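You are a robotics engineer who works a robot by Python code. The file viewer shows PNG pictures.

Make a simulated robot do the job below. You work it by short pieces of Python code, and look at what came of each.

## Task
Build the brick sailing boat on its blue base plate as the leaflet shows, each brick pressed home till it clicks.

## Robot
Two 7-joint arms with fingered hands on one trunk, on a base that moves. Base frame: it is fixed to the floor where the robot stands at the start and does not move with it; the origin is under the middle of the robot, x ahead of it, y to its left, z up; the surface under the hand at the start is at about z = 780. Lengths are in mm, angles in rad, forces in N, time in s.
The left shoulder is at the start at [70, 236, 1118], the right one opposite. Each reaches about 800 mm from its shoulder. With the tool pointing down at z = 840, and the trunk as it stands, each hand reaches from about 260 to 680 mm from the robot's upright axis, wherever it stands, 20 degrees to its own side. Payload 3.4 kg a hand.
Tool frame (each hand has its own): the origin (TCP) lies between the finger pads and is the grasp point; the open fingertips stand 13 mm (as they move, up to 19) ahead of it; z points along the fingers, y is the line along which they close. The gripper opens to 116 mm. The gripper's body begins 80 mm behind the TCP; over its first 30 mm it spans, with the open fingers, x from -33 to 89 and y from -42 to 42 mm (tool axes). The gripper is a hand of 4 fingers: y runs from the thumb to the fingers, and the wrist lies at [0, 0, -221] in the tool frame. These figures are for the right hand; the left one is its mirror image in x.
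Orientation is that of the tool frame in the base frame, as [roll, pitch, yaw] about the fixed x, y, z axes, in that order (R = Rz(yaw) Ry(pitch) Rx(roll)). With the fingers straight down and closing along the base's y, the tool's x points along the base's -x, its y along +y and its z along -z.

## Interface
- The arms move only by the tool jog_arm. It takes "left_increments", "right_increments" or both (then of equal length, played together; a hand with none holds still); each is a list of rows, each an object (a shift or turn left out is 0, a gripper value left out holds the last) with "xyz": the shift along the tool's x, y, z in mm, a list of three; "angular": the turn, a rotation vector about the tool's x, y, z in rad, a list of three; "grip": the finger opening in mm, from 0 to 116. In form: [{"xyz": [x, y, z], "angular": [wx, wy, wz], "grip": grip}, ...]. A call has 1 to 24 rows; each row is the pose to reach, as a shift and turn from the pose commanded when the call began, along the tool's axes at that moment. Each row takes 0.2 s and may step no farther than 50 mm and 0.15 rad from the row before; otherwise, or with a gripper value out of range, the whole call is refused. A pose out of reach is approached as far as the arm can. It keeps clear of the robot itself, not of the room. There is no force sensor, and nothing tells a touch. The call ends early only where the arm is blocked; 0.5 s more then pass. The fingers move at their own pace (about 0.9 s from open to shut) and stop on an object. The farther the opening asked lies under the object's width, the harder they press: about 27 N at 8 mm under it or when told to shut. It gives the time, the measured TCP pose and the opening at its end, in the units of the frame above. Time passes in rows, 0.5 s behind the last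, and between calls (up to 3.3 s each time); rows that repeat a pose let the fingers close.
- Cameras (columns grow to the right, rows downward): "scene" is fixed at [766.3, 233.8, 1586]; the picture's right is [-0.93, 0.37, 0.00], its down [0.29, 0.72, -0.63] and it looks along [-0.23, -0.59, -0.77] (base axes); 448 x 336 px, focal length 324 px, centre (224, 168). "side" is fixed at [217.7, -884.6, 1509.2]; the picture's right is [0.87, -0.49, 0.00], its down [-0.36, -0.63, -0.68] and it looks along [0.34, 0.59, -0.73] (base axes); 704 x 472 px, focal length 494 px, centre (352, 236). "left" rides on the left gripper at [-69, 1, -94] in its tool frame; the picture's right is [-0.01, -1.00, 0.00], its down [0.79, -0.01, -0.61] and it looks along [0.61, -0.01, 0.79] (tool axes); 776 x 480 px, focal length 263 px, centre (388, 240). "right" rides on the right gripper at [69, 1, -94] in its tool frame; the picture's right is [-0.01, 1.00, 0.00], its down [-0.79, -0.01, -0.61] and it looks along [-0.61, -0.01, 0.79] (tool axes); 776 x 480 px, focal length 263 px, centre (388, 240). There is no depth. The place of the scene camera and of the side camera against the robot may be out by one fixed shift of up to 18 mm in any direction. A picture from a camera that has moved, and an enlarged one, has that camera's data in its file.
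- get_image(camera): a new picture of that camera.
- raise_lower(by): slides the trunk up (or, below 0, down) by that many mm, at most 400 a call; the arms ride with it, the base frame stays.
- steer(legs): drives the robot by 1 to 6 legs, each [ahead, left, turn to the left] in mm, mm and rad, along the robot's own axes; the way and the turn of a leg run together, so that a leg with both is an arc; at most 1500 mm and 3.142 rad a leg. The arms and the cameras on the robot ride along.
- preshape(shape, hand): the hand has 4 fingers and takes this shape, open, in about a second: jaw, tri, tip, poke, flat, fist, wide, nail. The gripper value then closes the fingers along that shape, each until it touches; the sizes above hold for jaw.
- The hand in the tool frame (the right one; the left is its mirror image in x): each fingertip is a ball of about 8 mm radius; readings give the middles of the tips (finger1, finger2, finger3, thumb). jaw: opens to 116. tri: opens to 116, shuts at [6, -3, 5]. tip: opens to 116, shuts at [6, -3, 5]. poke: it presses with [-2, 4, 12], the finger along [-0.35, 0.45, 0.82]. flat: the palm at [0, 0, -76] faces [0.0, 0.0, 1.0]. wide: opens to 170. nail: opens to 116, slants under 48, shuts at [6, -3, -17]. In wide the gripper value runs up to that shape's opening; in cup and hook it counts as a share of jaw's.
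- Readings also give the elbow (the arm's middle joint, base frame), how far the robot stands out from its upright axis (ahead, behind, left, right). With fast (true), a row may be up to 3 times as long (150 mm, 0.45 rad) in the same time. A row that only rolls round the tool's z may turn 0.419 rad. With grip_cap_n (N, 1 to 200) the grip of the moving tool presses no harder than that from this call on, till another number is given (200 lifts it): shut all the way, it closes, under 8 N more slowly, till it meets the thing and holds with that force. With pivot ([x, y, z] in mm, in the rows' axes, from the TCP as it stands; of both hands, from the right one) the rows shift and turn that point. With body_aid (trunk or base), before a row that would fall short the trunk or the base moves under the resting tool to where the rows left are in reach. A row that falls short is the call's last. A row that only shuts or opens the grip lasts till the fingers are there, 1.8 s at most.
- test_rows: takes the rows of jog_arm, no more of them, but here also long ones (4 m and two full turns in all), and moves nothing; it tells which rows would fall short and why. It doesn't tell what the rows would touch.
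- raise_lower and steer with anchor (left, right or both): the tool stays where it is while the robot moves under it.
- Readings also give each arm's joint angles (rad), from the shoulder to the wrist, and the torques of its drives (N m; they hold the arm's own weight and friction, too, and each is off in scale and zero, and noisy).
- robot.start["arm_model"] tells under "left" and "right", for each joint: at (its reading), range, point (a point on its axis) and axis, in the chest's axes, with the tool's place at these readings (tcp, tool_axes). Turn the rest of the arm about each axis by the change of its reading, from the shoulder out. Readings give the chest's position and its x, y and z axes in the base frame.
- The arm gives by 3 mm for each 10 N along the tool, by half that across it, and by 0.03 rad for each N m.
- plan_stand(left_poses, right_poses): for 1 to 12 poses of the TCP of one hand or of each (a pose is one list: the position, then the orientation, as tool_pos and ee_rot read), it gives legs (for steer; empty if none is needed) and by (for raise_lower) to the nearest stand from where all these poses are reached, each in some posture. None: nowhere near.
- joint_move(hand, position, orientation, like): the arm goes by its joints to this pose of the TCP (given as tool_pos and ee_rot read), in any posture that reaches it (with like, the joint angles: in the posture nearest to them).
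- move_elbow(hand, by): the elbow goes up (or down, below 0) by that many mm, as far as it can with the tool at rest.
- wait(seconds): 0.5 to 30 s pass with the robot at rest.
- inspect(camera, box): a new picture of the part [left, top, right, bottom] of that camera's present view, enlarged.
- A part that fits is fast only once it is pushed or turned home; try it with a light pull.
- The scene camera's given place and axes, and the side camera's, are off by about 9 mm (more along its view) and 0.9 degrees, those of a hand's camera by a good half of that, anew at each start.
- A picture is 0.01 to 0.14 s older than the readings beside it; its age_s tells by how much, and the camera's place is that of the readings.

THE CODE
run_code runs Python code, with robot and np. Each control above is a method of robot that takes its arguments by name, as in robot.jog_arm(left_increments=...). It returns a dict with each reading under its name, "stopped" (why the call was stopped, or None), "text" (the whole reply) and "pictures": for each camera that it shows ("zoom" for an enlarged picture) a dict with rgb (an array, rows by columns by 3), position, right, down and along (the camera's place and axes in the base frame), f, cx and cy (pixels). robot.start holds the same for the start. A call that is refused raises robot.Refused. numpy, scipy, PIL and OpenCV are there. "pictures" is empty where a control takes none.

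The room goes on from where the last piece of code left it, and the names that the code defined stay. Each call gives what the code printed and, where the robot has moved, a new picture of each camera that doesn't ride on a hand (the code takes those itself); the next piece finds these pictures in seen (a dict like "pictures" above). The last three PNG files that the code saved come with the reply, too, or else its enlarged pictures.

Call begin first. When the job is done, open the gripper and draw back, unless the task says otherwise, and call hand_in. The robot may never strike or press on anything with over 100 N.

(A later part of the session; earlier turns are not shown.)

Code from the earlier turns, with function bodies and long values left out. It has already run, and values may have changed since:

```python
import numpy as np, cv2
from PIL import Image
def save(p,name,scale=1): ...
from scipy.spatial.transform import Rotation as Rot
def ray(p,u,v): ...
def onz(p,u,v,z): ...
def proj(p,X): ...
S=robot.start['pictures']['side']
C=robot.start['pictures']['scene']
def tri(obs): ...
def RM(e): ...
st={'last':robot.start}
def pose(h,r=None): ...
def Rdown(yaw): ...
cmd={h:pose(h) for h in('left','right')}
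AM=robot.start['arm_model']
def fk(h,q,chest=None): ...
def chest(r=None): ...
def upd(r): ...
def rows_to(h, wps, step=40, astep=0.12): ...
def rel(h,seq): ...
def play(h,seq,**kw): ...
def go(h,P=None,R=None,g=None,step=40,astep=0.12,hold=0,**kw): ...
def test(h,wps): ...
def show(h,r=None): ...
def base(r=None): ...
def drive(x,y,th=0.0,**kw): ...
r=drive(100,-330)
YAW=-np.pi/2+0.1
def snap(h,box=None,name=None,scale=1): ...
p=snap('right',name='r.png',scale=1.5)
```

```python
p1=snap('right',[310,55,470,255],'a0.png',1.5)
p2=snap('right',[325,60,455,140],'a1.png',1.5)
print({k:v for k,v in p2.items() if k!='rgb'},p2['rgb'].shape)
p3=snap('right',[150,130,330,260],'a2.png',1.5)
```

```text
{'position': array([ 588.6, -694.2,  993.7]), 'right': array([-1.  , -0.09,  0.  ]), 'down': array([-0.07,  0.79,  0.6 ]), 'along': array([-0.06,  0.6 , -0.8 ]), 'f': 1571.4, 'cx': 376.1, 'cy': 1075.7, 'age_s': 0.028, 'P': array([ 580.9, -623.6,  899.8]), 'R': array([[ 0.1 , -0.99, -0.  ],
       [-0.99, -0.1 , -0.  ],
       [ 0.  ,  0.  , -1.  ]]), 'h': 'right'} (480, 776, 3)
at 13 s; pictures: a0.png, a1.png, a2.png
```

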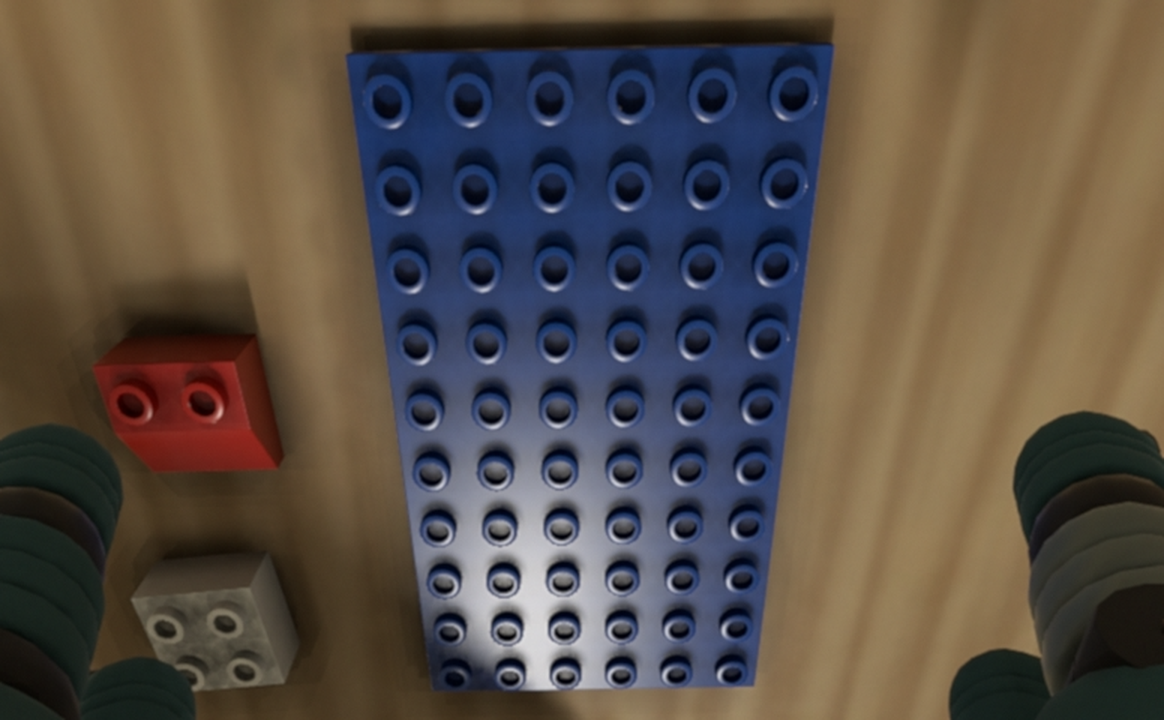

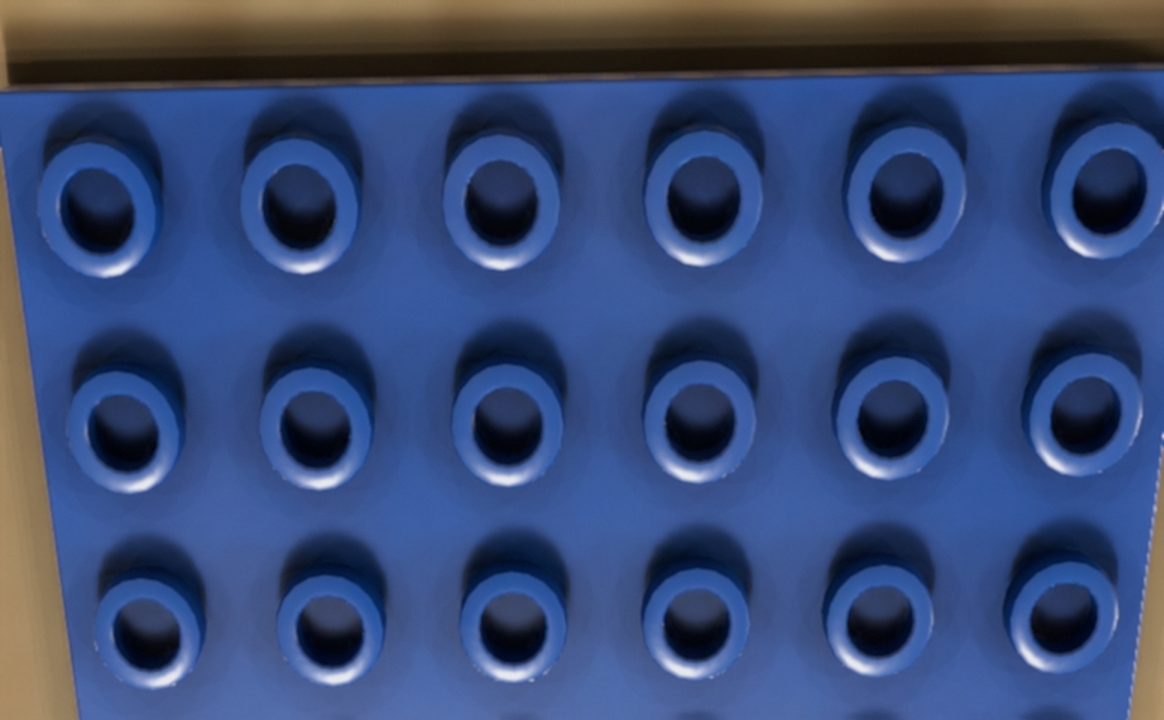

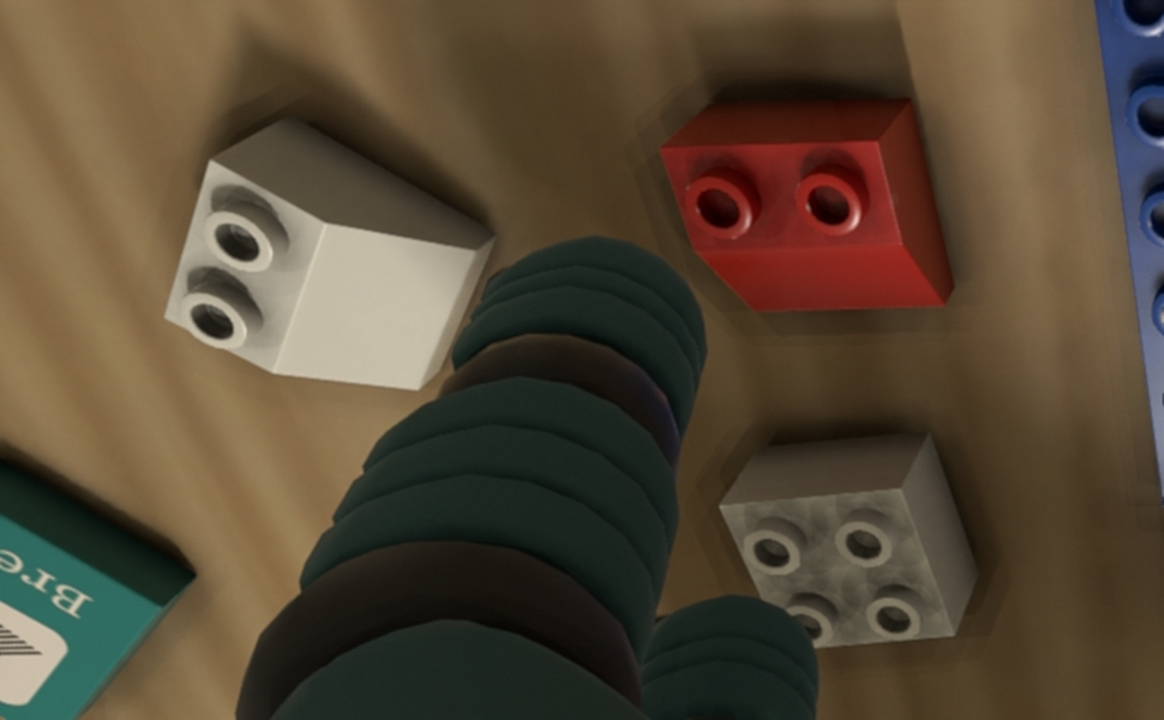

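```python
def Rz(a): return Rot.from_euler('z',a).as_matrix()
def Rx(a): return Rot.from_euler('x',a).as_matrix()
def Ry(a): return Rot.from_euler('y',a).as_matrix()
CAM={}
for h in('left','right'):
    p=snap(h); P,R=pose(h)
    Rc=np.stack([p['right'],p['down'],p['along']],1); U,_,Vt=np.linalg.svd(Rc); Rc=U@Vt
    CAM[h]=dict(t=R.T@(p['position']-P),R=R.T@Rc,f=p['f']); print(CAM[h])
def camT(p,cam=None):
    if 'h' not in p: return np.array(p['position']),np.stack([p['right'],p['down'],p['along']],1)
    cam=cam or CAM[p['h']]; return p['P']+p['R']@cam['t'],p['R']@cam['R']
def pr(p,X,cam=None):
    o,Rc=camT(p,cam); Y=(np.asarray(X)-o)@Rc
    return np.stack([p['cx']+p['f']*Y[...,0]/Y[...,2],p['cy']+p['f']*Y[...,1]/Y[...,2]],-1)
def bp(p,u,v,z,cam=None):
    o,Rc=camT(p,cam); d=Rc@np.array([(u-p['cx'])/p['f'],(v-p['cy'])/p['f'],1]); return o+d*(z-o[2])/d[2]
def zoom_on(h,X,margin=6,name=None,scale=1.5):
    P,R=pose(h); q=dict(h=h,P=P,R=R,cx=388,cy=240,f=CAM[h]['f'])
    uv=pr(q,X); lo=uv.min(0)-margin; hi=uv.max(0)+margin
    c=(lo+hi)/2; w=max(hi[0]-lo[0],(hi[1]-lo[1])*776/480,130); w=min(w,776); hh=w*480/776
    c[0]=np.clip(c[0],w/2,776-w/2); c[1]=np.clip(c[1],hh/2,480-hh/2)
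    return snap(h,[c[0]-w/2,c[1]-hh/2,c[0]+w/2,c[1]+hh/2],name,scale)
for uv in [(387,101),(793,94),(455,675),(732,671)]: print(bp(p1,uv[0]/1.5,uv[1]/1.5,790))
PC=np.array([[540,-700,785],[650,-690,785],[630,-525,785],[530,-535,785.]])
cal=[p1]
poses=[([580,-660,860],YAW,0,0),([580,-640,880],YAW-0.7,0,0),([550,-625,880],-np.pi,0,0),([550,-610,900],-np.pi-0.7,0,0),([560,-600,920],-np.pi-1.4,0,0),
       ([560,-630,900],-np.pi+0.3,0.3,0),([570,-630,880],YAW-0.2,0,0.3),([570,-640,860],YAW,0,-0.2),([580,-680,840],YAW,0,0)]
test('right',[(P,Rdown(y)@Rx(a)@Ry(b)) for P,y,a,b in poses])
```

```text
{'t': array([-70.09,  -1.69, -95.13]), 'R': array([[-0.01,  0.79,  0.61],
       [-1.  , -0.01, -0.  ],
       [ 0.  , -0.61,  0.79]]), 'f': 263.2}
{'t': array([ 71.39,  -0.31, -93.62]), 'R': array([[-0.01, -0.79, -0.61],
       [ 1.  , -0.01, -0.01],
       [-0.  , -0.61,  0.79]]), 'f': 263.2}
[ 620.71 -668.25  790.  ]
[ 545.85 -676.25  790.  ]
[ 606.03 -534.2   790.  ]
[ 531.28 -542.31  790.  ]
every row is in reach
right fingertips at the last pose, as now bent (base frame): [[517.0, -706.0, 834.0], [513.0, -668.0, 835.0], [645.0, -655.0, 835.0], [648.0, -692.0, 835.0]]
at 13 s; pictures: scene, side
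```

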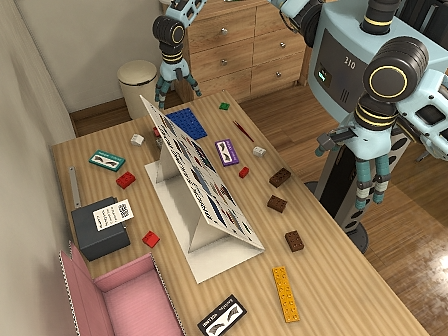

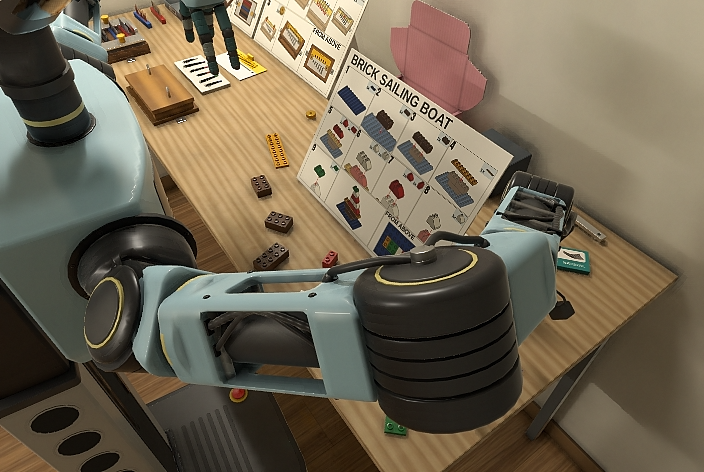

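```python
for P,y,a,b in poses:
    r=go('right',P,Rdown(y)@Rx(a)@Ry(b),hold=1)
    if r.get('stopped'): break
    p=zoom_on('right',PC,margin=12); p['cmd']=cmd['right']; p['r']={k:v for k,v in r.items() if k!='pictures'}; cal.append(p)
    Rc=np.stack([p['right'],p['down'],p['along']],1)
    Pf,Rf,_,_=fk('right',r['right_joint angles'],chest())
    print('t',p['R'].T@(p['position']-p['P']),'dR',1000*Rot.from_matrix(p['R'].T@Rc@CAM['right']['R'].T).as_rotvec(),'meas-cmd',p['P']-cmd['right'][0],'cam-cmd',cmd['right'][1].T@(p['position']-cmd['right'][0]),'fk-meas',Pf-p['P'])
def montage(ims,cols,name,scale=1):
    ims=[np.asarray(i) for i in ims]
    while len(ims)%cols: ims.append(ims[0]*0)
    M=np.vstack([np.hstack(ims[i:i+cols]) for i in range(0,len(ims),cols)])
    save({'rgb':M},name,scale)
montage([c['rgb'] for c in cal[1:]],3,'a0.png',0.6)
```

```text
t [ 70.92   0.36 -92.99] dR [-1.53 -0.34 -0.4 ] meas-cmd [ 1.5  1.  -1.3] cam-cmd [ 69.79  -1.44 -91.9 ] fk-meas [-2.07  0.51  0.88]
t [ 71.27  -0.27 -94.86] dR [-0.26 -2.61  0.63] meas-cmd [-0.4  1.2  0. ] cam-cmd [ 70.32   0.6  -95.  ] fk-meas [-1.81  0.19  0.99]
t [ 69.    -0.72 -93.5 ] dR [-0.49  1.51  1.37] meas-cmd [ 0.8  0.5 -0.9] cam-cmd [ 68.2   0.2 -92.6] fk-meas [-1.84  0.15  1.16]
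t [ 68.63  -0.09 -93.9 ] dR [0.93 3.28 0.56] meas-cmd [ 0.7 -0.5 -1. ] cam-cmd [ 67.77   0.05 -92.9 ] fk-meas [-2.17  2.51  0.04]
t [ 69.55   0.99 -93.1 ] dR [0.29 0.68 1.69] meas-cmd [ 1.3 -0.2 -0.5] cam-cmd [ 68.85   2.64 -92.8 ] fk-meas [-2.77  1.32  0.87]
t [ 69.51   0.56 -94.13] dR [0.84 2.98 1.78] meas-cmd [ 0.8  1.3 -1.1] cam-cmd [ 68.67   1.64 -93.14] fk-meas [-2.13  0.14  1.91]
t [ 68.74   1.73 -94.23] dR [1.33 2.92 0.57] meas-cmd [ 0.7 -0.8  0.3] cam-cmd [ 69.62   0.64 -94.24] fk-meas [-2.39  1.68  1.39]
t [ 69.34   0.03 -96.3 ] dR [-2.67  0.7  -1.35] meas-cmd [ 1.9 -0.6 -1. ] cam-cmd [ 70.31  -1.33 -95.47] fk-meas [-0.54  0.91  2.76]
t [ 68.95   1.7  -94.94] dR [0.76 0.94 0.37] meas-cmd [ 2.3 -0.3  0.3] cam-cmd [ 69.95  -1.02 -94.9 ] fk-meas [-1.96  1.5   1.45]
at 30 s; pictures: scene, side, a0.png
```

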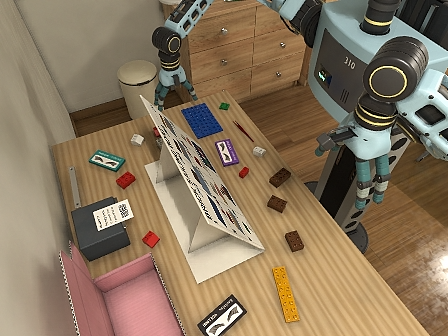

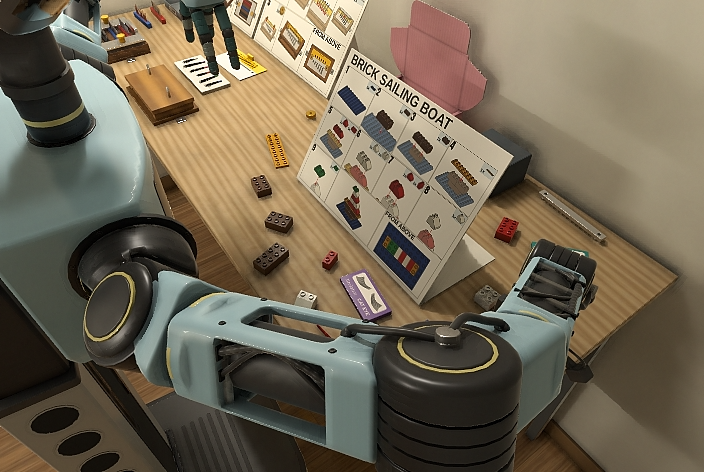

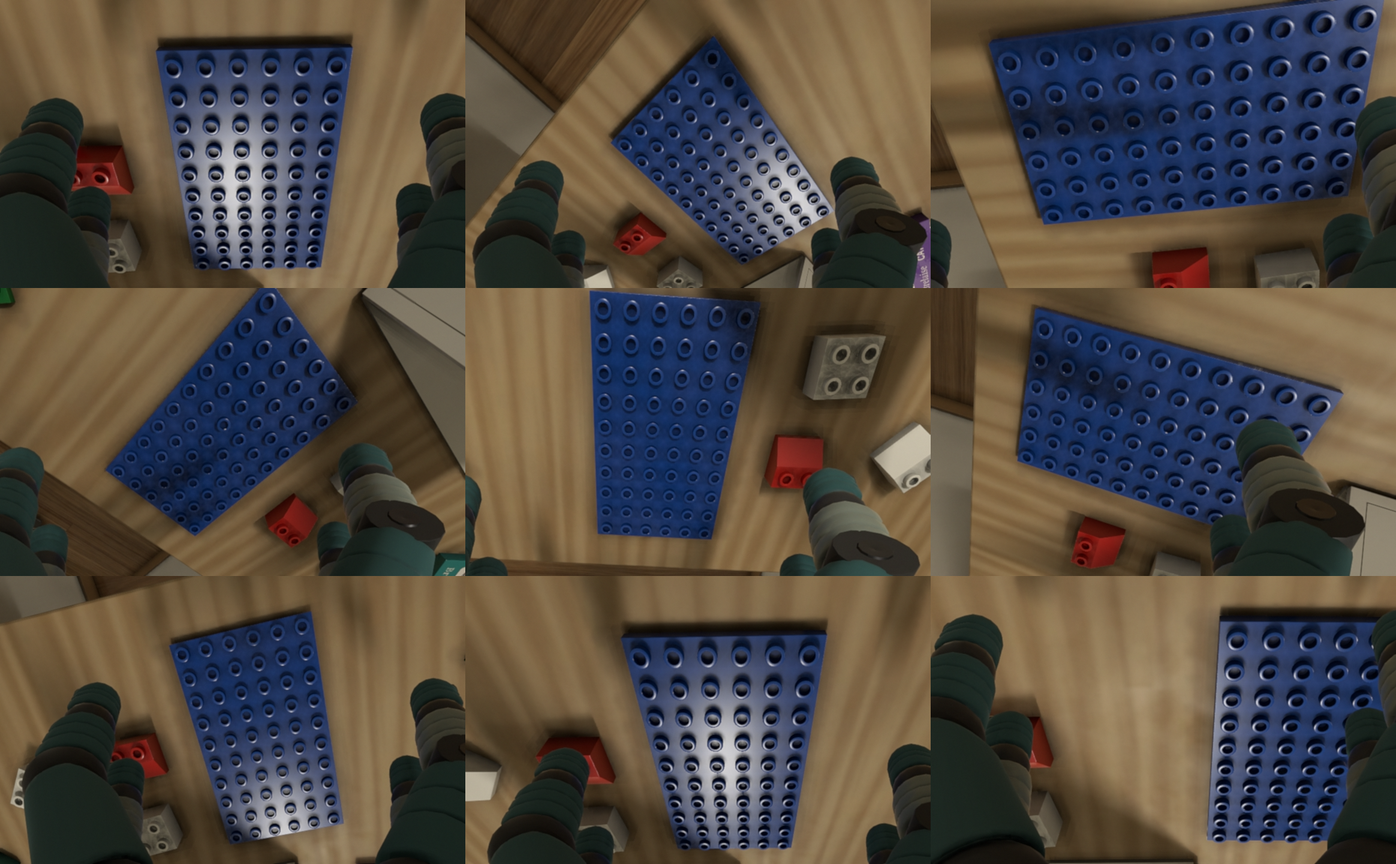

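```python
p=snap('right',name='a0.png',scale=1.5)
q=snap('scene',[110,70,270,190],'a1.png',2)
show('right')
```

```text
right P [ 582.3 -680.3  840.3] e [3.138, 0.005, -1.469] open 115.8 dP(meas-cmd) [ 2.3 -0.3  0.3] dR mrad [4.61 4.08 1.81] 
   q [-0.972, 2.161, 0.599, 1.688, 1.876, -1.101, -2.768] elb [322.1, -782.3, 1190.3]
at 30 s; pictures: a0.png, a1.png
```

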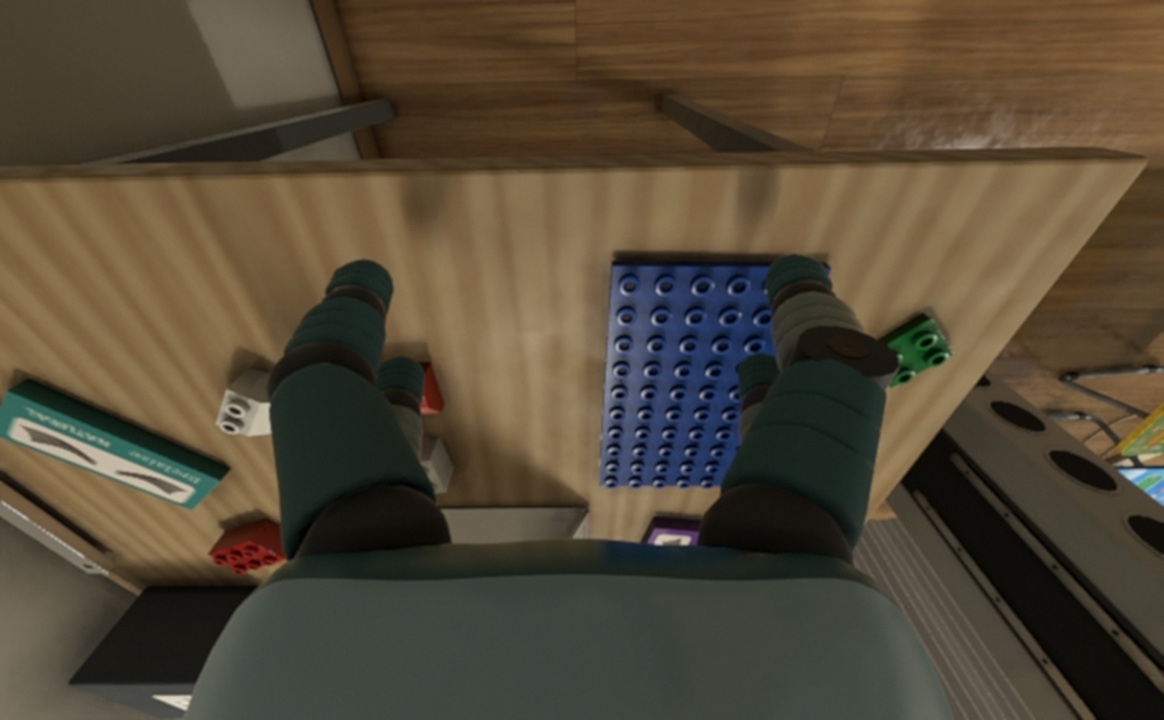

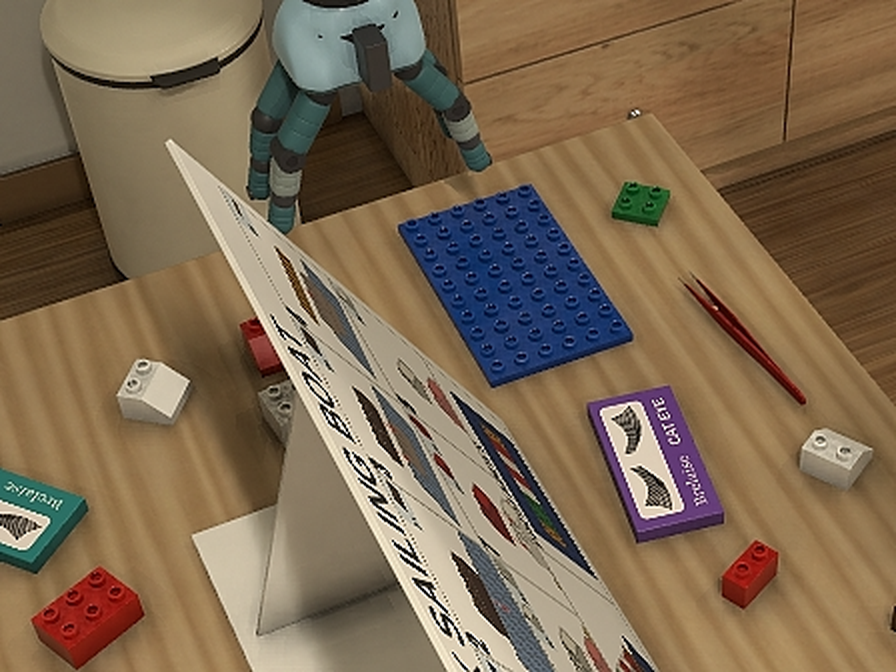

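```python
from scipy import ndimage as ndi
from scipy.optimize import least_squares
from scipy.signal import fftconvolve
def rectify(p,O,Rp,xr,yr,res,cam=None):
    xs=np.arange(xr[0],xr[1],res); ys=np.arange(yr[0],yr[1],res)
    X,Y=np.meshgrid(xs,ys); W=O+X[...,None]*Rp[:,0]+Y[...,None]*Rp[:,1]
    uv=pr(p,W,cam).astype(np.float32)-0.5
    im=cv2.remap(p['rgb'],uv[...,0],uv[...,1],cv2.INTER_CUBIC,borderMode=cv2.BORDER_REPLICATE)
    H,Wd=p['rgb'].shape[:2]
    ok=(uv[...,0]>1)&(uv[...,0]<Wd-2)&(uv[...,1]>1)&(uv[...,1]<H-2)
    return im,xs,ys,ok
def ringscore(im,res,radii=(4.65,2.9)):
    g=np.log(im.astype(float).sum(2)+40); g=ndi.gaussian_filter(g,0.8)
    gx=ndi.sobel(g,1)/8; gy=ndi.sobel(g,0)/8; m=np.hypot(gx,gy)+1e-9
    w=m/(m+0.015); c2=w*(gx*gx-gy*gy)/m**2; s2=w*2*gx*gy/m**2
    n=int(6/res); y,x=np.mgrid[-n:n+1,-n:n+1]*res; r=np.hypot(x,y)+1e-9
    k=0
    for R in radii:
        kk=np.exp(-0.5*((r-R)/0.2)**2); k=k+kk/kk.sum()/len(radii)
    return fftconvolve(c2,k*(x*x-y*y)/r**2,'same')+fftconvolve(s2,k*2*x*y/r**2,'same')
def peak(Sc,i,j,n):
    i0,j0=max(i-n,1),max(j-n,1); W=Sc[i0:min(i+n+1,Sc.shape[0]-1),j0:min(j+n+1,Sc.shape[1]-1)]
    if W.size==0: return 0,0,-1
    a,b=np.unravel_index(W.argmax(),W.shape); a+=i0; b+=j0
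    f=lambda l,c,r:0.5*(l-r)/(l-2*c+r) if (l-2*c+r)<0 and c>=max(l,r) else 0
    return a+f(Sc[a-1,b],Sc[a,b],Sc[a+1,b]),b+f(Sc[a,b-1],Sc[a,b],Sc[a,b+1]),Sc[a,b]
GRID=np.array([[(i-4.5)*16,(j-2.5)*16,0] for i in range(10) for j in range(6)])
def find_studs(p,O,Rp,pts,search=7,thr=0.3,cam=None,res=0.25,dbg=False):
    lo=pts.min(0)-search-8; hi=pts.max(0)+search+8
    O2=O+Rp[:,2]*pts[0,2]
    im,xs,ys,ok=rectify(p,O2,Rp,(lo[0],hi[0]),(lo[1],hi[1]),res,cam)
    Sc=ringscore(im,res); Sc[~ndi.binary_erosion(ok,iterations=int(4/res))]=0
    out=[]
    for k,g in enumerate(pts):
        a,b,s=peak(Sc,int(round((g[1]-ys[0])/res)),int(round((g[0]-xs[0])/res)),int(search/res))
        if s>thr:
            x,y=xs[0]+b*res,ys[0]+a*res; uv=pr(p,O2+Rp[:,0]*x+Rp[:,1]*y,cam)
            out.append((k,uv[0],uv[1],s,x-g[0],y-g[1]))
            if dbg: cv2.circle(im,(int(b*16),int(a*16)),int(4.65/res*16),(255,255,0),1,cv2.LINE_AA,4)
    out=np.array(out).reshape(-1,6)
    return (out,im) if dbg else out
cs=[bp(p1,u/1.5,v/1.5,777) for u,v in [(387,101),(793,94),(455,675),(732,671)]]
O0=np.mean(cs,0); print(O0); R0=Rz(np.pi/2+0.108)
ims=[]
for c in cal[:9]:
    o,im=find_studs(c,O0,R0,GRID,dbg=True); ims.append(im)
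    print(len(o),np.median(o[:,3]),np.median(o[:,4:],0),o[:,4:].std(0))
montage(ims,3,'a0.png',0.7)
```

```text
[ 575.16 -599.58  777.  ]
60 0.7216246388796913 [0.7  0.09] [0.26 0.18]
60 0.7372992693511438 [ 0.41 -0.54] [0.32 0.19]
60 0.7069780477187515 [-1.   -1.38] [0.54 0.21]
60 0.7974937807704583 [-3.86 -1.75] [0.28 0.2 ]
60 0.7990742132912876 [-5.74 -0.06] [0.3  0.18]
60 0.8113880418709082 [-5.83  2.19] [0.2  0.14]
55 0.7803906761575146 [-7.   -3.35] [1.8  0.43]
60 0.6909963259325822 [-5.36 -0.54] [0.53 0.19]
60 0.7270139356536004 [ 3.06 -1.04] [0.41 0.22]
at 30 s; pictures: a0.png
```

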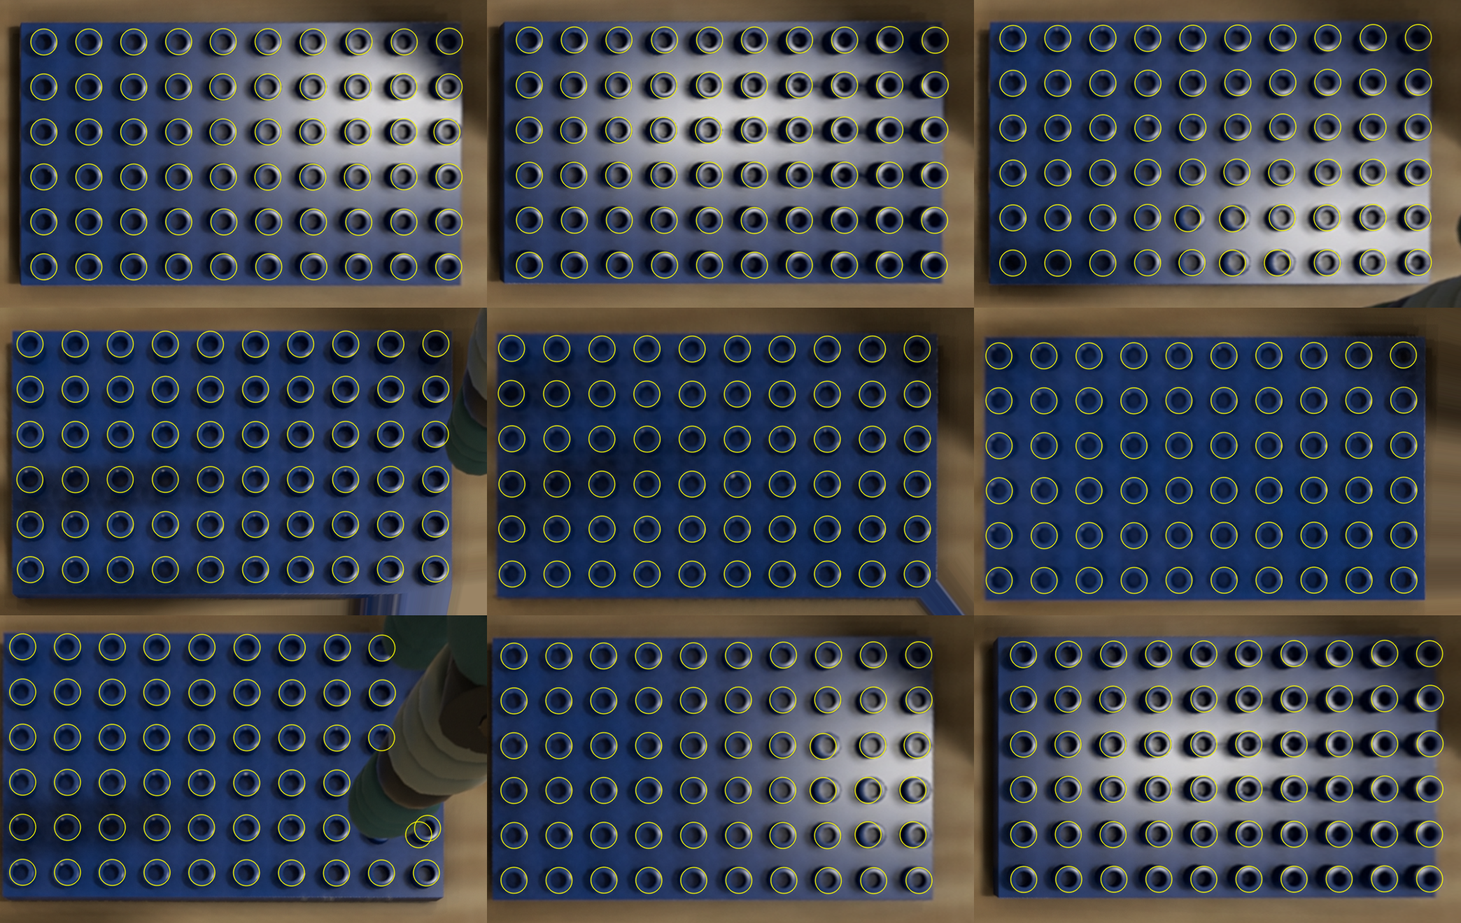

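```python
def pnp(p,O,Rp,pts,obs,cam=None):
    X=pts[obs[:,0].astype(int)]
    def res(x):
        R=Rot.from_rotvec(x[3:]).as_matrix()@Rp
        return ((pr(p,O+x[:3]+X@R.T,cam)-obs[:,1:3])*200/p['f']).ravel()
    s=least_squares(res,np.zeros(6),loss='cauchy',f_scale=0.1,x_scale=[1,1,1,.01,.01,.01])
    return O+s.x[:3],Rot.from_rotvec(s.x[3:]).as_matrix()@Rp,res(s.x).reshape(-1,2)
rel_=[]
for c in cal[:9]:
    o=find_studs(c,O0,R0,GRID); O=O0+R0[:,:2]@np.median(o[:,4:],0)
    o=find_studs(c,O,R0,GRID,search=3); O,R,e=pnp(c,O,R0,GRID,o)
    o=find_studs(c,O,R,GRID,search=1,thr=0.45); O,R,e=pnp(c,O,R,GRID,o)
    oc,Rc=camT(c); rel_.append((Rc.T@(O-oc),Rc.T@R))
    print(len(o),O,1000*Rot.from_matrix(R@R0.T).as_rotvec(),'res mm',np.median(np.abs(e)).round(3))
cal[0]['cmd']=(np.array([580,-625,900.]),Rdown(YAW))
def orth(M):
    U,_,Vt=np.linalg.svd(M); return U@Vt
def src_tcp(c): return c['P'],c['R']
def src_cmd(c): return c['cmd']
def src_cam(c):
    Rc=orth(np.stack([c['right'],c['down'],c['along']],1)); R=Rc@CAM0[c['h']]['R'].T
    return c['position']-R@np.array([69.4,0.5,-94.2]),R
import copy; CAM0=copy.deepcopy(CAM)
def handeye(src,idx=range(9),pitch=False):
    def res(x):
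        t=x[:3]; Rc=Rot.from_rotvec(x[3:6]).as_matrix()@CAM0['right']['R']; O=x[6:9]; R=Rz(x[9]); out=[]
        for i in idx:
            P,Rt=src(cal[i]); o,Rr=rel_[i]; o=o*(1+x[10]*pitch)
            out+=list(P+Rt@(t+Rc@o)-O)+list(300*Rot.from_matrix(Rt@Rc@Rr@R.T).as_rotvec())
        return np.array(out+[x[10]*0.01])
    s=least_squares(res,np.r_[69,1,-94,0,0,0,O0,np.pi/2+0.1,0])
    e=res(s.x)[:-1].reshape(-1,6); print(src.__name__,s.x[:3],s.x[3:6]*1000,s.x[6:9],round(s.x[9],4),round(s.x[10],4),'rms',e.std(0))
    return s.x
for f in(src_tcp,src_cmd,src_cam): handeye(f); handeye(f,pitch=True)
```

```text
60 [ 575.04 -599.17  778.01] [ 0.13  0.03 -0.13] res mm 0.031
60 [ 575.74 -599.93  778.09] [ 0.13 -0.52 -0.27] res mm 0.027
60 [ 576.55 -600.64  777.59] [ 5.78 -2.55 -0.54] res mm 0.048
60 [ 576.76 -603.37  778.13] [ 0.64 -3.24 -0.28] res mm 0.018
60 [ 575.43 -605.06  778.22] [-2.32 -1.35 -0.27] res mm 0.021
60 [ 573.51 -605.29  778.01] [ 0.18  1.04 -1.4 ] res mm 0.014
52 [ 578.57 -606.31  778.49] [-0.23 -0.35  2.42] res mm 0.023
60 [ 576.27 -604.94  777.54] [-1.8  -0.49 -1.25] res mm 0.039
60 [ 575.89 -597.26  778.05] [ 2.09 -1.07 -1.43] res mm 0.025
src_tcp [  73.52    0.92 -107.78] [-0.27  1.49 -0.21] [ 574.54 -602.28  791.85] 1.6786 0.0 rms [0.36 0.41 0.32 0.65 0.28 0.29]
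src_tcp [  73.77    0.9  -108.11] [-0.28  1.49 -0.19] [ 574.55 -602.23  791.64] 1.6786 0.0027 rms [0.38 0.4  0.31 0.65 0.28 0.29]
src_cmd [  73.39    0.89 -108.79] [ 0.6   2.25 -1.94] [ 573.71 -602.55  793.43] 1.6795 0.0 rms [0.6  0.48 0.71 0.79 0.82 0.44]
src_cmd [  74.14    0.85 -109.81] [ 0.59  2.27 -1.86] [ 573.73 -602.41  792.78] 1.6794 0.0082 rms [0.59 0.45 0.72 0.79 0.82 0.44]
src_cam [  73.4     1.05 -106.35] [-0.17  0.44  0.59] [ 574.6  -603.03  790.3 ] 1.6773 0.0 rms [0.28 0.36 0.76 0.97 0.53 0.31]
src_cam [  72.33    1.11 -104.93] [-0.16  0.41  0.47] [ 574.57 -603.23  791.2 ] 1.6774 -0.0115 rms [0.27 0.4  0.71 0.97 0.53 0.31]
at 30 s; pictures: none, as the robot has not moved
```

```python
x=handeye(src_tcp)
CAM['right']=dict(t=x[:3],R=orth(Rot.from_rotvec(x[3:6]).as_matrix()@CAM0['right']['R']),f=263.2)
go('right',[520,-620,920],Rdown(YAW))
ims=[]
for sh in('jaw','tri','tip','nail'):
    r=upd(robot.preshape(shape=sh,hand='right'))
    for g in(50,32,16):
        r=go('right',g=g); print(sh,g,r['right_opening'],r['right_fingertips'])
        if g==32:
            p=snap('right',[188,120,588,367]); im=p['rgb'].copy()
            for t in r['right_fingertips']:
                X=p['P']+p['R']@np.array(t); uv=pr(p,X); d=(X-camT(p)[0])@camT(p)[1][:,2]
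                cv2.circle(im,(int(uv[0]),int(uv[1])),int(8*p['f']/d),(255,255,0),1,cv2.LINE_AA)
            ims.append(im)
montage(ims,2,'a0.png',1)
```

```text
src_tcp [  73.52    0.92 -107.78] [-0.27  1.49 -0.21] [ 574.54 -602.28  791.85] 1.6786 0.0 rms [0.36 0.41 0.32 0.65 0.28 0.29]
jaw 50 49.0 [[18.8, 33.3, 5.2], [-19.3, 33.1, 5.0], [-19.3, -33.4, 5.1], [19.2, -32.9, 4.9]]
jaw 32 25.3 [[19.5, 13.8, 2.2], [-19.5, 13.5, 2.3], [-18.5, -14.0, 2.1], [19.0, -16.0, 1.7]]
jaw 16 15.5 [[19.2, 14.9, 4.8], [-18.6, 15.5, 4.2], [-19.8, -15.6, 4.1], [19.8, -15.0, 4.6]]
tri 50 49.6 [[18.8, 32.2, 4.8], [-18.3, 32.4, 5.2], [-19.1, -32.9, 5.4], [19.1, -33.2, 5.4]]
tri 32 32.0 [[19.3, 23.1, 4.3], [-19.0, 22.6, 3.8], [-19.4, -23.3, 4.1], [18.9, -23.5, 4.0]]
tri 16 17.1 [[19.1, 14.5, 4.5], [-19.0, 15.5, 3.3], [-18.9, -15.4, 4.3], [19.5, -15.5, 4.6]]
tip 50 49.9 [[19.3, 32.2, 4.7], [-18.6, 32.1, 5.6], [-18.9, -32.1, 4.3], [19.0, -33.1, 3.6]]
tip 32 31.8 [[18.8, 23.0, 5.0], [-19.1, 23.9, 4.0], [-19.5, -23.7, 4.9], [19.0, -23.6, 5.1]]
tip 16 15.4 [[18.6, 14.7, 3.4], [-19.0, 13.2, 4.5], [-19.8, -14.1, 3.1], [19.0, -14.5, 4.2]]
nail 50 50.6 [[18.5, 29.7, -11.0], [-19.1, 28.5, -11.8], [-18.8, -29.8, -10.7], [18.2, -29.3, -12.7]]
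nail 32 31.6 [[19.1, 22.9, -16.5], [-18.3, 23.9, -18.0], [-19.2, -23.2, -16.5], [18.9, -23.6, -16.1]]
nail 16 16.3 [[18.9, 16.3, -17.8], [-18.9, 16.4, -18.1], [-19.1, -16.3, -18.8], [19.1, -16.7, -17.2]]
at 53 s; pictures: scene, side, a0.png
```

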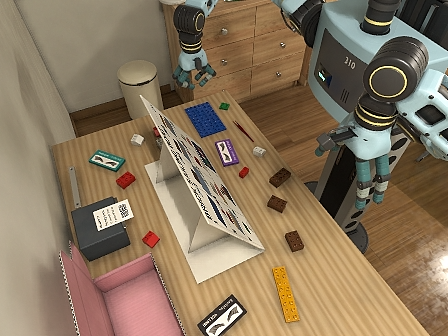

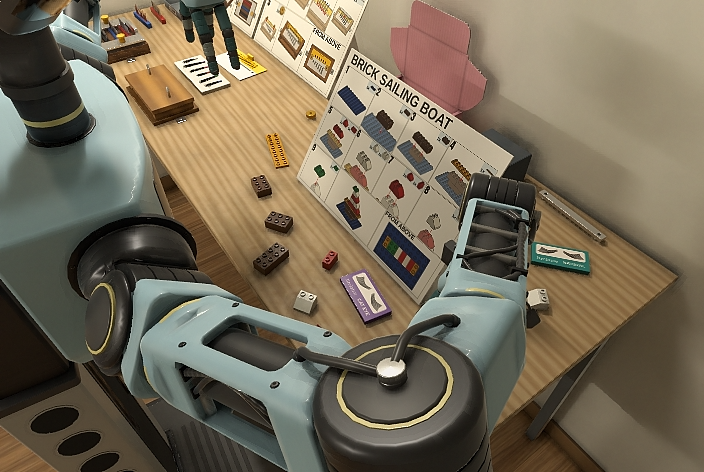

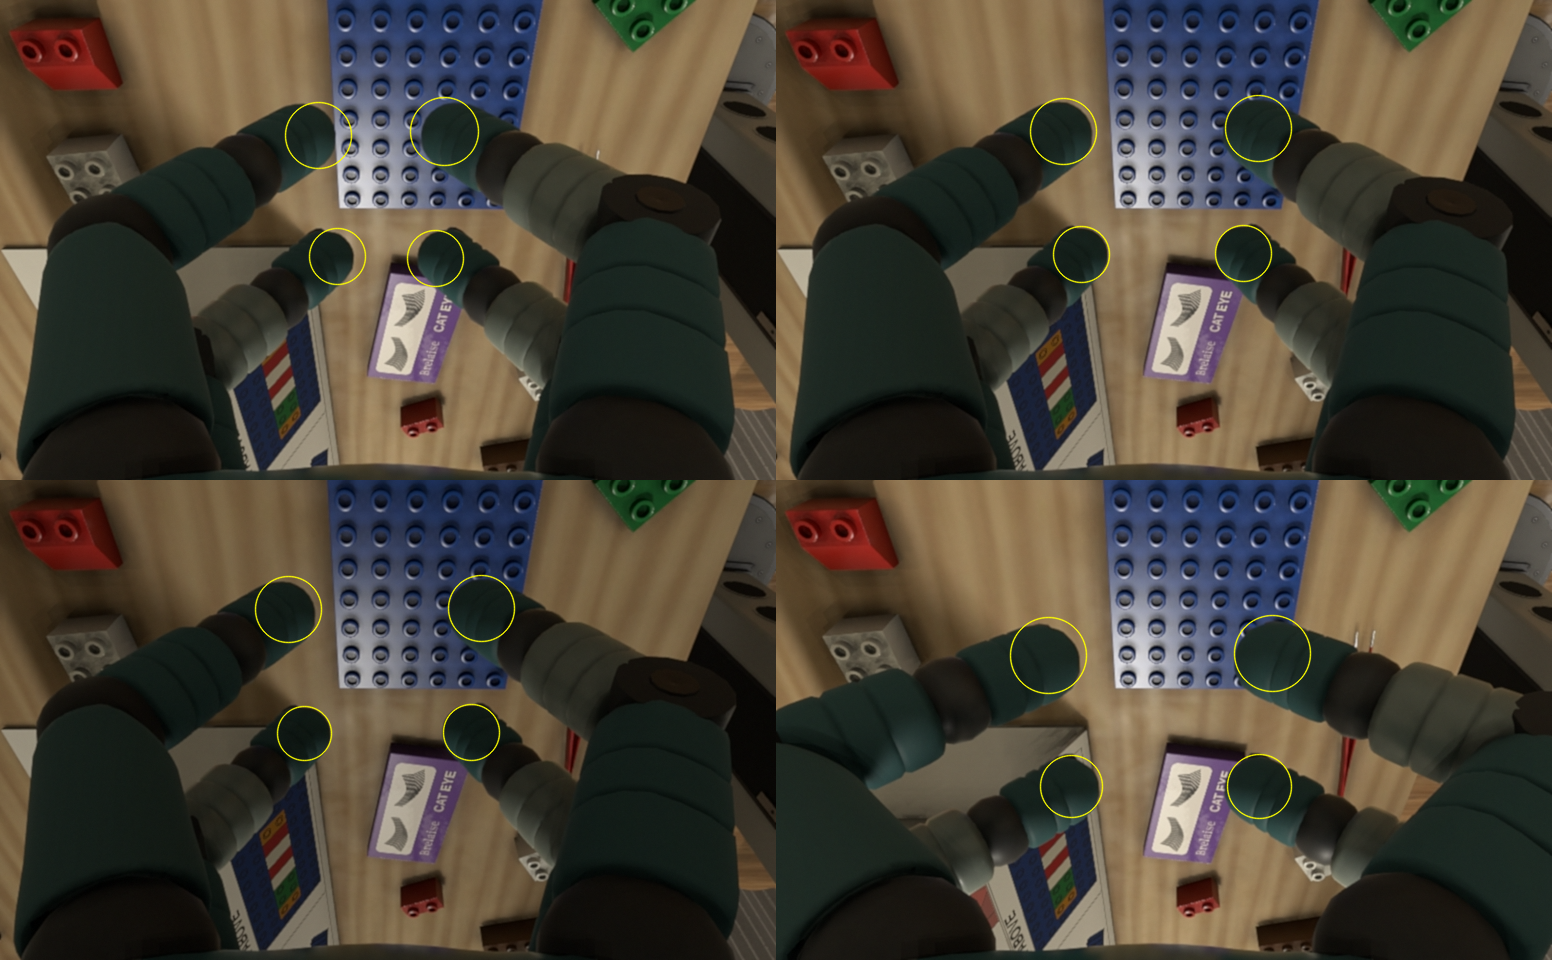

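```python
DIM=dict(H=19.2,HP=6.4,HB=6.4,SH=4.5,RO=4.65,RI=2.9,GAP=0.1,LIP=4.0)
def mk(nx,ny,H=None,slope=False,D=None):
    D=D or DIM; H=H or D['H']; a=nx*8-D['GAP']; b=ny*8-D['GAP']
    prof=[(-a,0),(a,0),(a,D['LIP']),(0,H),(-a,H)] if slope else [(-a,0),(a,0),(a,H),(-a,H)]
    n=len(prof); fn=[]; planes=[]
    for i in range(n):
        d=np.subtract(prof[(i+1)%n],prof[i]); v=np.array([d[1],0,-d[0]],float); v/=np.linalg.norm(v); fn.append(v); planes.append((v,v@np.array([prof[i][0],0,prof[i][1]])))
    planes+=[(np.array([0,1.,0]),b),(np.array([0,-1.,0]),b)]
    E=[]
    for i in range(n):
        (x0,z0),(x1,z1)=prof[i],prof[(i+1)%n]
        E.append(([x0,-b,z0],[x0,b,z0]))
        for s in(-1,1): E.append(([x0,s*b,z0],[x1,s*b,z1]))
    studs=np.array([[(i-(nx-1)/2)*16,(j-(ny-1)/2)*16,H+D['SH']] for i in range(1 if slope else nx) for j in range(ny)])
    X=[];T=[];ID=[]
    for k,(A,B) in enumerate(E):
        A=np.array(A,float);B=np.array(B,float);L=np.linalg.norm(B-A); m=max(2,int(round(nx*ny>20 and L/3 or L/1.2)))
        for t in (np.arange(m)+.5)/m: X.append(A+(B-A)*(0.8/L+t*(1-1.6/L)));T.append((B-A)/L);ID.append(k)
    for k,s in enumerate(studs):
        for r,m in((D['RO'],20),(D['RI'],14)):
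            for t in np.arange(m)*2*np.pi/m: X.append(s+r*np.array([np.cos(t),np.sin(t),0]));T.append([-np.sin(t),np.cos(t),0]);ID.append(100+k)
    return dict(X=np.array(X),T=np.array(T),ID=np.array(ID),planes=planes,studs=studs,E=E,H=H,nx=nx,ny=ny,slope=slope,a=a,b=b)
def occl(m,O,R,o,W,eps=0.15,grow=0):
    # which world points W are hidden from the camera at o by model m at pose O,R
    A=(W-O)@R; c=(o-O)@R; D=c-A; L=np.linalg.norm(D,axis=1); D=D/L[:,None]
    t0=np.zeros(len(A)); t1=L.copy()
    for n,d in m['planes']:
        den=D@n; num=d-eps+grow-A@n
        with np.errstate(divide='ignore',invalid='ignore'): t=num/den
        t1=np.where(den>1e-9,np.minimum(t1,t),t1); t0=np.where(den<-1e-9,np.maximum(t0,t),t0); t1=np.where((abs(den)<=1e-9)&(num<0),-1,t1)
    hid=t1>t0
    for s in m['studs']:
        for dz in(0.4,1.5,3,4.3):
            t=(s[2]-dz-A[:,2])/D[:,2]; Q=A+D*t[:,None]
            hid|=(t>0)&(np.hypot(Q[:,0]-s[0],Q[:,1]-s[1])<DIM['RO']+0.4)
    return hid
def finger_hid(p,W):
    if 'tips' not in p: return np.zeros(len(W),bool)
    o,_=camT(p); A=(W-p['P'])@p['R']; c=(o-p['P'])@p['R']; D=c-A; L=np.linalg.norm(D,axis=1); D=D/L[:,None]; hid=np.zeros(len(W),bool)
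    for t in p['tips']:
        t=np.array(t); s=np.sign(t[1]); k=np.array([t[0],s*(22+0.62*abs(t[1])+6),-42]); b=np.array([t[0],s*26,-85])
        sph=[(t+(k-t)*u,8.3+3.5*u) for u in np.linspace(0,1,12)]+[(k+(b-k)*u,13) for u in np.linspace(0,1,8)]
        for cc,r in sph:
            tt=np.clip(((cc-A)*D).sum(1),0,None); hid|=np.linalg.norm(A+D*tt[:,None]-cc,axis=1)<r
    return hid
_snap0=snap
def snap(h,box=None,name=None,scale=1):
    p=_snap0(h,box,name,scale)
    if h in('left','right'): p['tips']=st['last'][h+'_fingertips']
    return p
def grads(p,sig):
    key='g%.1f'%sig
    if key not in p:
        g=np.log(p['rgb'].astype(np.float32)+14); g=cv2.GaussianBlur(g,(0,0),sig)
        p[key]=np.dstack([cv2.Sobel(g,cv2.CV_32F,1,0)/8,cv2.Sobel(g,cv2.CV_32F,0,1)/8])*sig
    return p[key]
def samp(G,uv):
    sh=uv.shape[:-1]; u=uv.reshape(-1,2).astype(np.float32)-0.5; n=len(u); pad=(-n)%1000
    u=np.vstack([u,np.zeros((pad,2),np.float32)]).reshape(-1,1000,2)
    out=np.dstack([cv2.remap(np.ascontiguousarray(G[...,i:i+3]),u[...,0].copy(),u[...,1].copy(),cv2.INTER_LINEAR) for i in(0,3)])
    return out.reshape(-1,6)[:n].reshape(*sh,6)
def visible(p,m,O,R,others=()):
    W=O+m['X']@R.T; o,_=camT(p); v=~occl(m,O,R,o,W)&~finger_hid(p,W)
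    for m2,O2,R2 in others: v&=~occl(m2,O2,R2,o,W,eps=0.3)
    uv=pr(p,W); H,Wd=p['rgb'].shape[:2]
    return v&(uv[:,0]>4)&(uv[:,0]<Wd-4)&(uv[:,1]>4)&(uv[:,1]<H-4)
def edge_obs(p,W,T,rng,sig=1.3):
    uv=pr(p,W); t=pr(p,W+0.1*T)-uv; tl=np.linalg.norm(t,axis=1); t/=tl[:,None]+1e-9; n=np.stack([-t[:,1],t[:,0]],1)
    o,Rc=camT(p); sc=p['f']/((W-o)@Rc[:,2])
    s=np.linspace(-1,1,25)[None,:]*(rng*sc)[:,None]
    g=samp(grads(p,sig),uv[:,None,:]+s[...,None]*n[:,None,:])
    gn=np.linalg.norm(g[...,:3]*n[:,None,0:1]+g[...,3:]*n[:,None,1:2],axis=-1); gt=np.linalg.norm(g[...,:3]*t[:,None,0:1]+g[...,3:]*t[:,None,1:2],axis=-1)
    v=np.clip(gn-gt*0.7,0,None); loc=np.zeros_like(v,bool); loc[:,1:-1]=(v[:,1:-1]>=v[:,:-2])&(v[:,1:-1]>v[:,2:])
    scv=loc*v/(v+0.05)*np.exp(-0.5*(np.linspace(-1,1,25)/0.8)**2); k=np.clip(scv.argmax(1),1,23); i=np.arange(len(W))
    l,c,r=v[i,k-1],v[i,k],v[i,k+1]; den=l-2*c+r; off=np.where(den<-1e-9,0.5*(l-r)/np.minimum(den,-1e-9),0).clip(-1,1)
    d=s[i,k]+off*(s[:,1]-s[:,0]); w=(scv[i,k]>0)*c/(c+0.04)*(c>0.012)*(tl>0.03*sc)
    return uv+d[:,None]*n,n,w,sc
def fit(ps,parts,O,R,dof=(0,1,2,3,4,5),rngs=(2,1.5,1,0.7,0.5,0.4),others=(),prior=None):
    # parts: [(model,offset,rot)] rigid in the frame O,R
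    if isinstance(parts,dict): parts=[(parts,np.zeros(3),np.eye(3))]
    if isinstance(ps,dict): ps=[ps]
    dof=list(dof); O=np.array(O,float)
    for rng in rngs:
        data=[]
        for p in ps:
            Xs=[];Ts=[]
            for i,(m,o,r) in enumerate(parts):
                oth=list(others)+[(m2,O+R@o2,R@r2) for j,(m2,o2,r2) in enumerate(parts) if j!=i]
                v=visible(p,m,O+R@o,R@r,oth); Xs.append(o+m['X'][v]@r.T); Ts.append(m['T'][v]@r.T)
            X=np.vstack(Xs);T=np.vstack(Ts)
            if len(X): data.append((p,X)+edge_obs(p,O+X@R.T,T@R.T,rng))
        def un(x):
            y=np.zeros(6); y[dof]=x; return O+y[:3],Rot.from_rotvec(y[3:]/30).as_matrix()@R
        def res(x,raw=False):
            O2,R2=un(x); return np.concatenate([((pr(p,O2+X@R2.T)-q)*n).sum(1)/sc*(1 if raw else w) for p,X,q,n,w,sc in data])
        s=least_squares(res,np.zeros(len(dof)),loss='cauchy',f_scale=max(rng*0.25,0.07))
        e=res(s.x,True); w=np.concatenate([d[4] for d in data]); O,R=un(s.x)
    return O,R,dict(n=len(e),inl=round(float(((abs(e)<0.15)&(w>0)).mean()),2),med=round(float(np.median(abs(e[w>0]))),3))
def draw(p,items,name=None,scale=1.5,hide=True):
    im=cv2.resize(p['rgb'],None,fx=scale,fy=scale,interpolation=cv2.INTER_CUBIC)
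    for i,it in enumerate(items):
        m,O,R=it[:3]; col=it[3] if len(it)>3 else (0,255,255)
        v=visible(p,m,O,R,[x[:3] for j,x in enumerate(items) if j!=i and len(x)==3] if hide else [])
        for u in pr(p,O+m['X'][v]@R.T)*scale: cv2.circle(im,(int((u[0]-.5)*16),int((u[1]-.5)*16)),16,col,-1,cv2.LINE_AA,4)
    if name: Image.fromarray(im).save(name)
    return im
def yaw_of(R): return np.arctan2(R[1,0],R[0,0])
def coarse(p,m,xy,z0,yaws,search=14,res=0.3):
    O=np.array([xy[0],xy[1],z0+m['studs'][0,2]]); e=search+np.abs(m['studs'][:,:2]).max()+12
    im,xs,ys,ok=rectify(p,O,np.eye(3),(-e,e),(-e,e),res); Sc=ringscore(im,res); Sc[~ok]=0; Sc=ndi.gaussian_filter(Sc,1)
    n=int(search/res); c=int(round(e/res)); best=(-1,)
    for y in yaws:
        s=np.round((m['studs']@Rz(y).T)[:,:2]/res).astype(int); A=0
        for a,b in s: A=A+Sc[c+b-n:c+b+n+1,c+a-n:c+a+n+1]
        i,j=np.unravel_index(A.argmax(),A.shape); v=A[i,j]/len(s)
        if v>best[0]: best=(v,np.array([xy[0]+xs[c-n+j],xy[1]+ys[c-n+i],z0]),y)
    return best
r=upd(robot.preshape(shape='jaw',hand='right')); go('right',g=80)
go('right',[480,-600,960],Rdown(-np.pi))
r=drive(0,-60); show('right')
```

```text
base [ -5.1 -53.9  -0. ]
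right P [ 375.  -325.7  959.8] e [-3.14, -0.003, 3.14] open 78.7 dP(meas-cmd) [0. 0. 0.] dR mrad [0. 0. 0.] 
   q [-0.38, 2.114, 0.463, 2.194, 2.002, -1.309, -0.778] elb [147.4, -516.4, 1250.8]
at 61 s; pictures: scene, side
```

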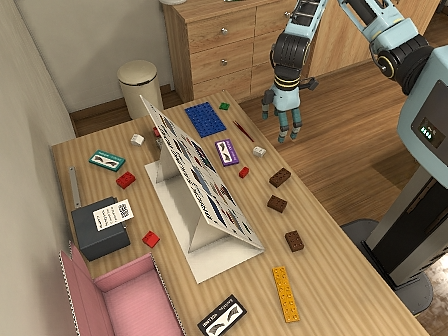

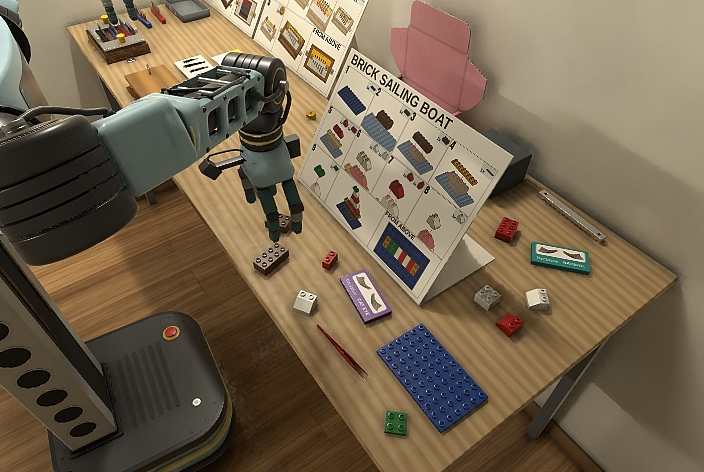

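```python
TZ=780.
def box3(c,r=45,z0=780,z1=805): return np.array([[c[0]+a*r,c[1]+b*r,z] for a in(-1,1) for b in(-1,1) for z in(z0,z1)])
M24=mk(4,2)
go('right',[380,-272,850],Rdown(-np.pi+0.1),hold=1); show('right')
p=zoom_on('right',box3((382,-272),40),margin=0)
v,O,y=coarse(p,M24,(382,-272),TZ,np.arange(0,np.pi,0.03)); print(v,O,y)
O,R,info=fit(p,M24,O,Rz(y),dof=(0,1,2,5)); print(O,yaw_of(R),info)
draw(p,[(M24,O,R)],'a0.png',2); save(p,'a1.png',2)
pA=p
```

```text
right P [ 381.  -271.8  847.2] e [-3.142, -0.001, -3.04] open 78.6 dP(meas-cmd) [ 1.   0.2 -2.8] dR mrad [0.3  1.04 1.59] 
   q [-0.789, 2.365, 0.515, 2.19, 1.812, -0.93, -0.63] elb [228.2, -468.2, 1247.1]
0.6387351968005854 [ 374.6 -271.   780. ] 0.39
[ 374.62 -271.22  780.52] 0.39014726742005423 {'n': 557, 'inl': 0.61, 'med': 0.086}
at 63 s; pictures: scene, side, a0.png, a1.png
```

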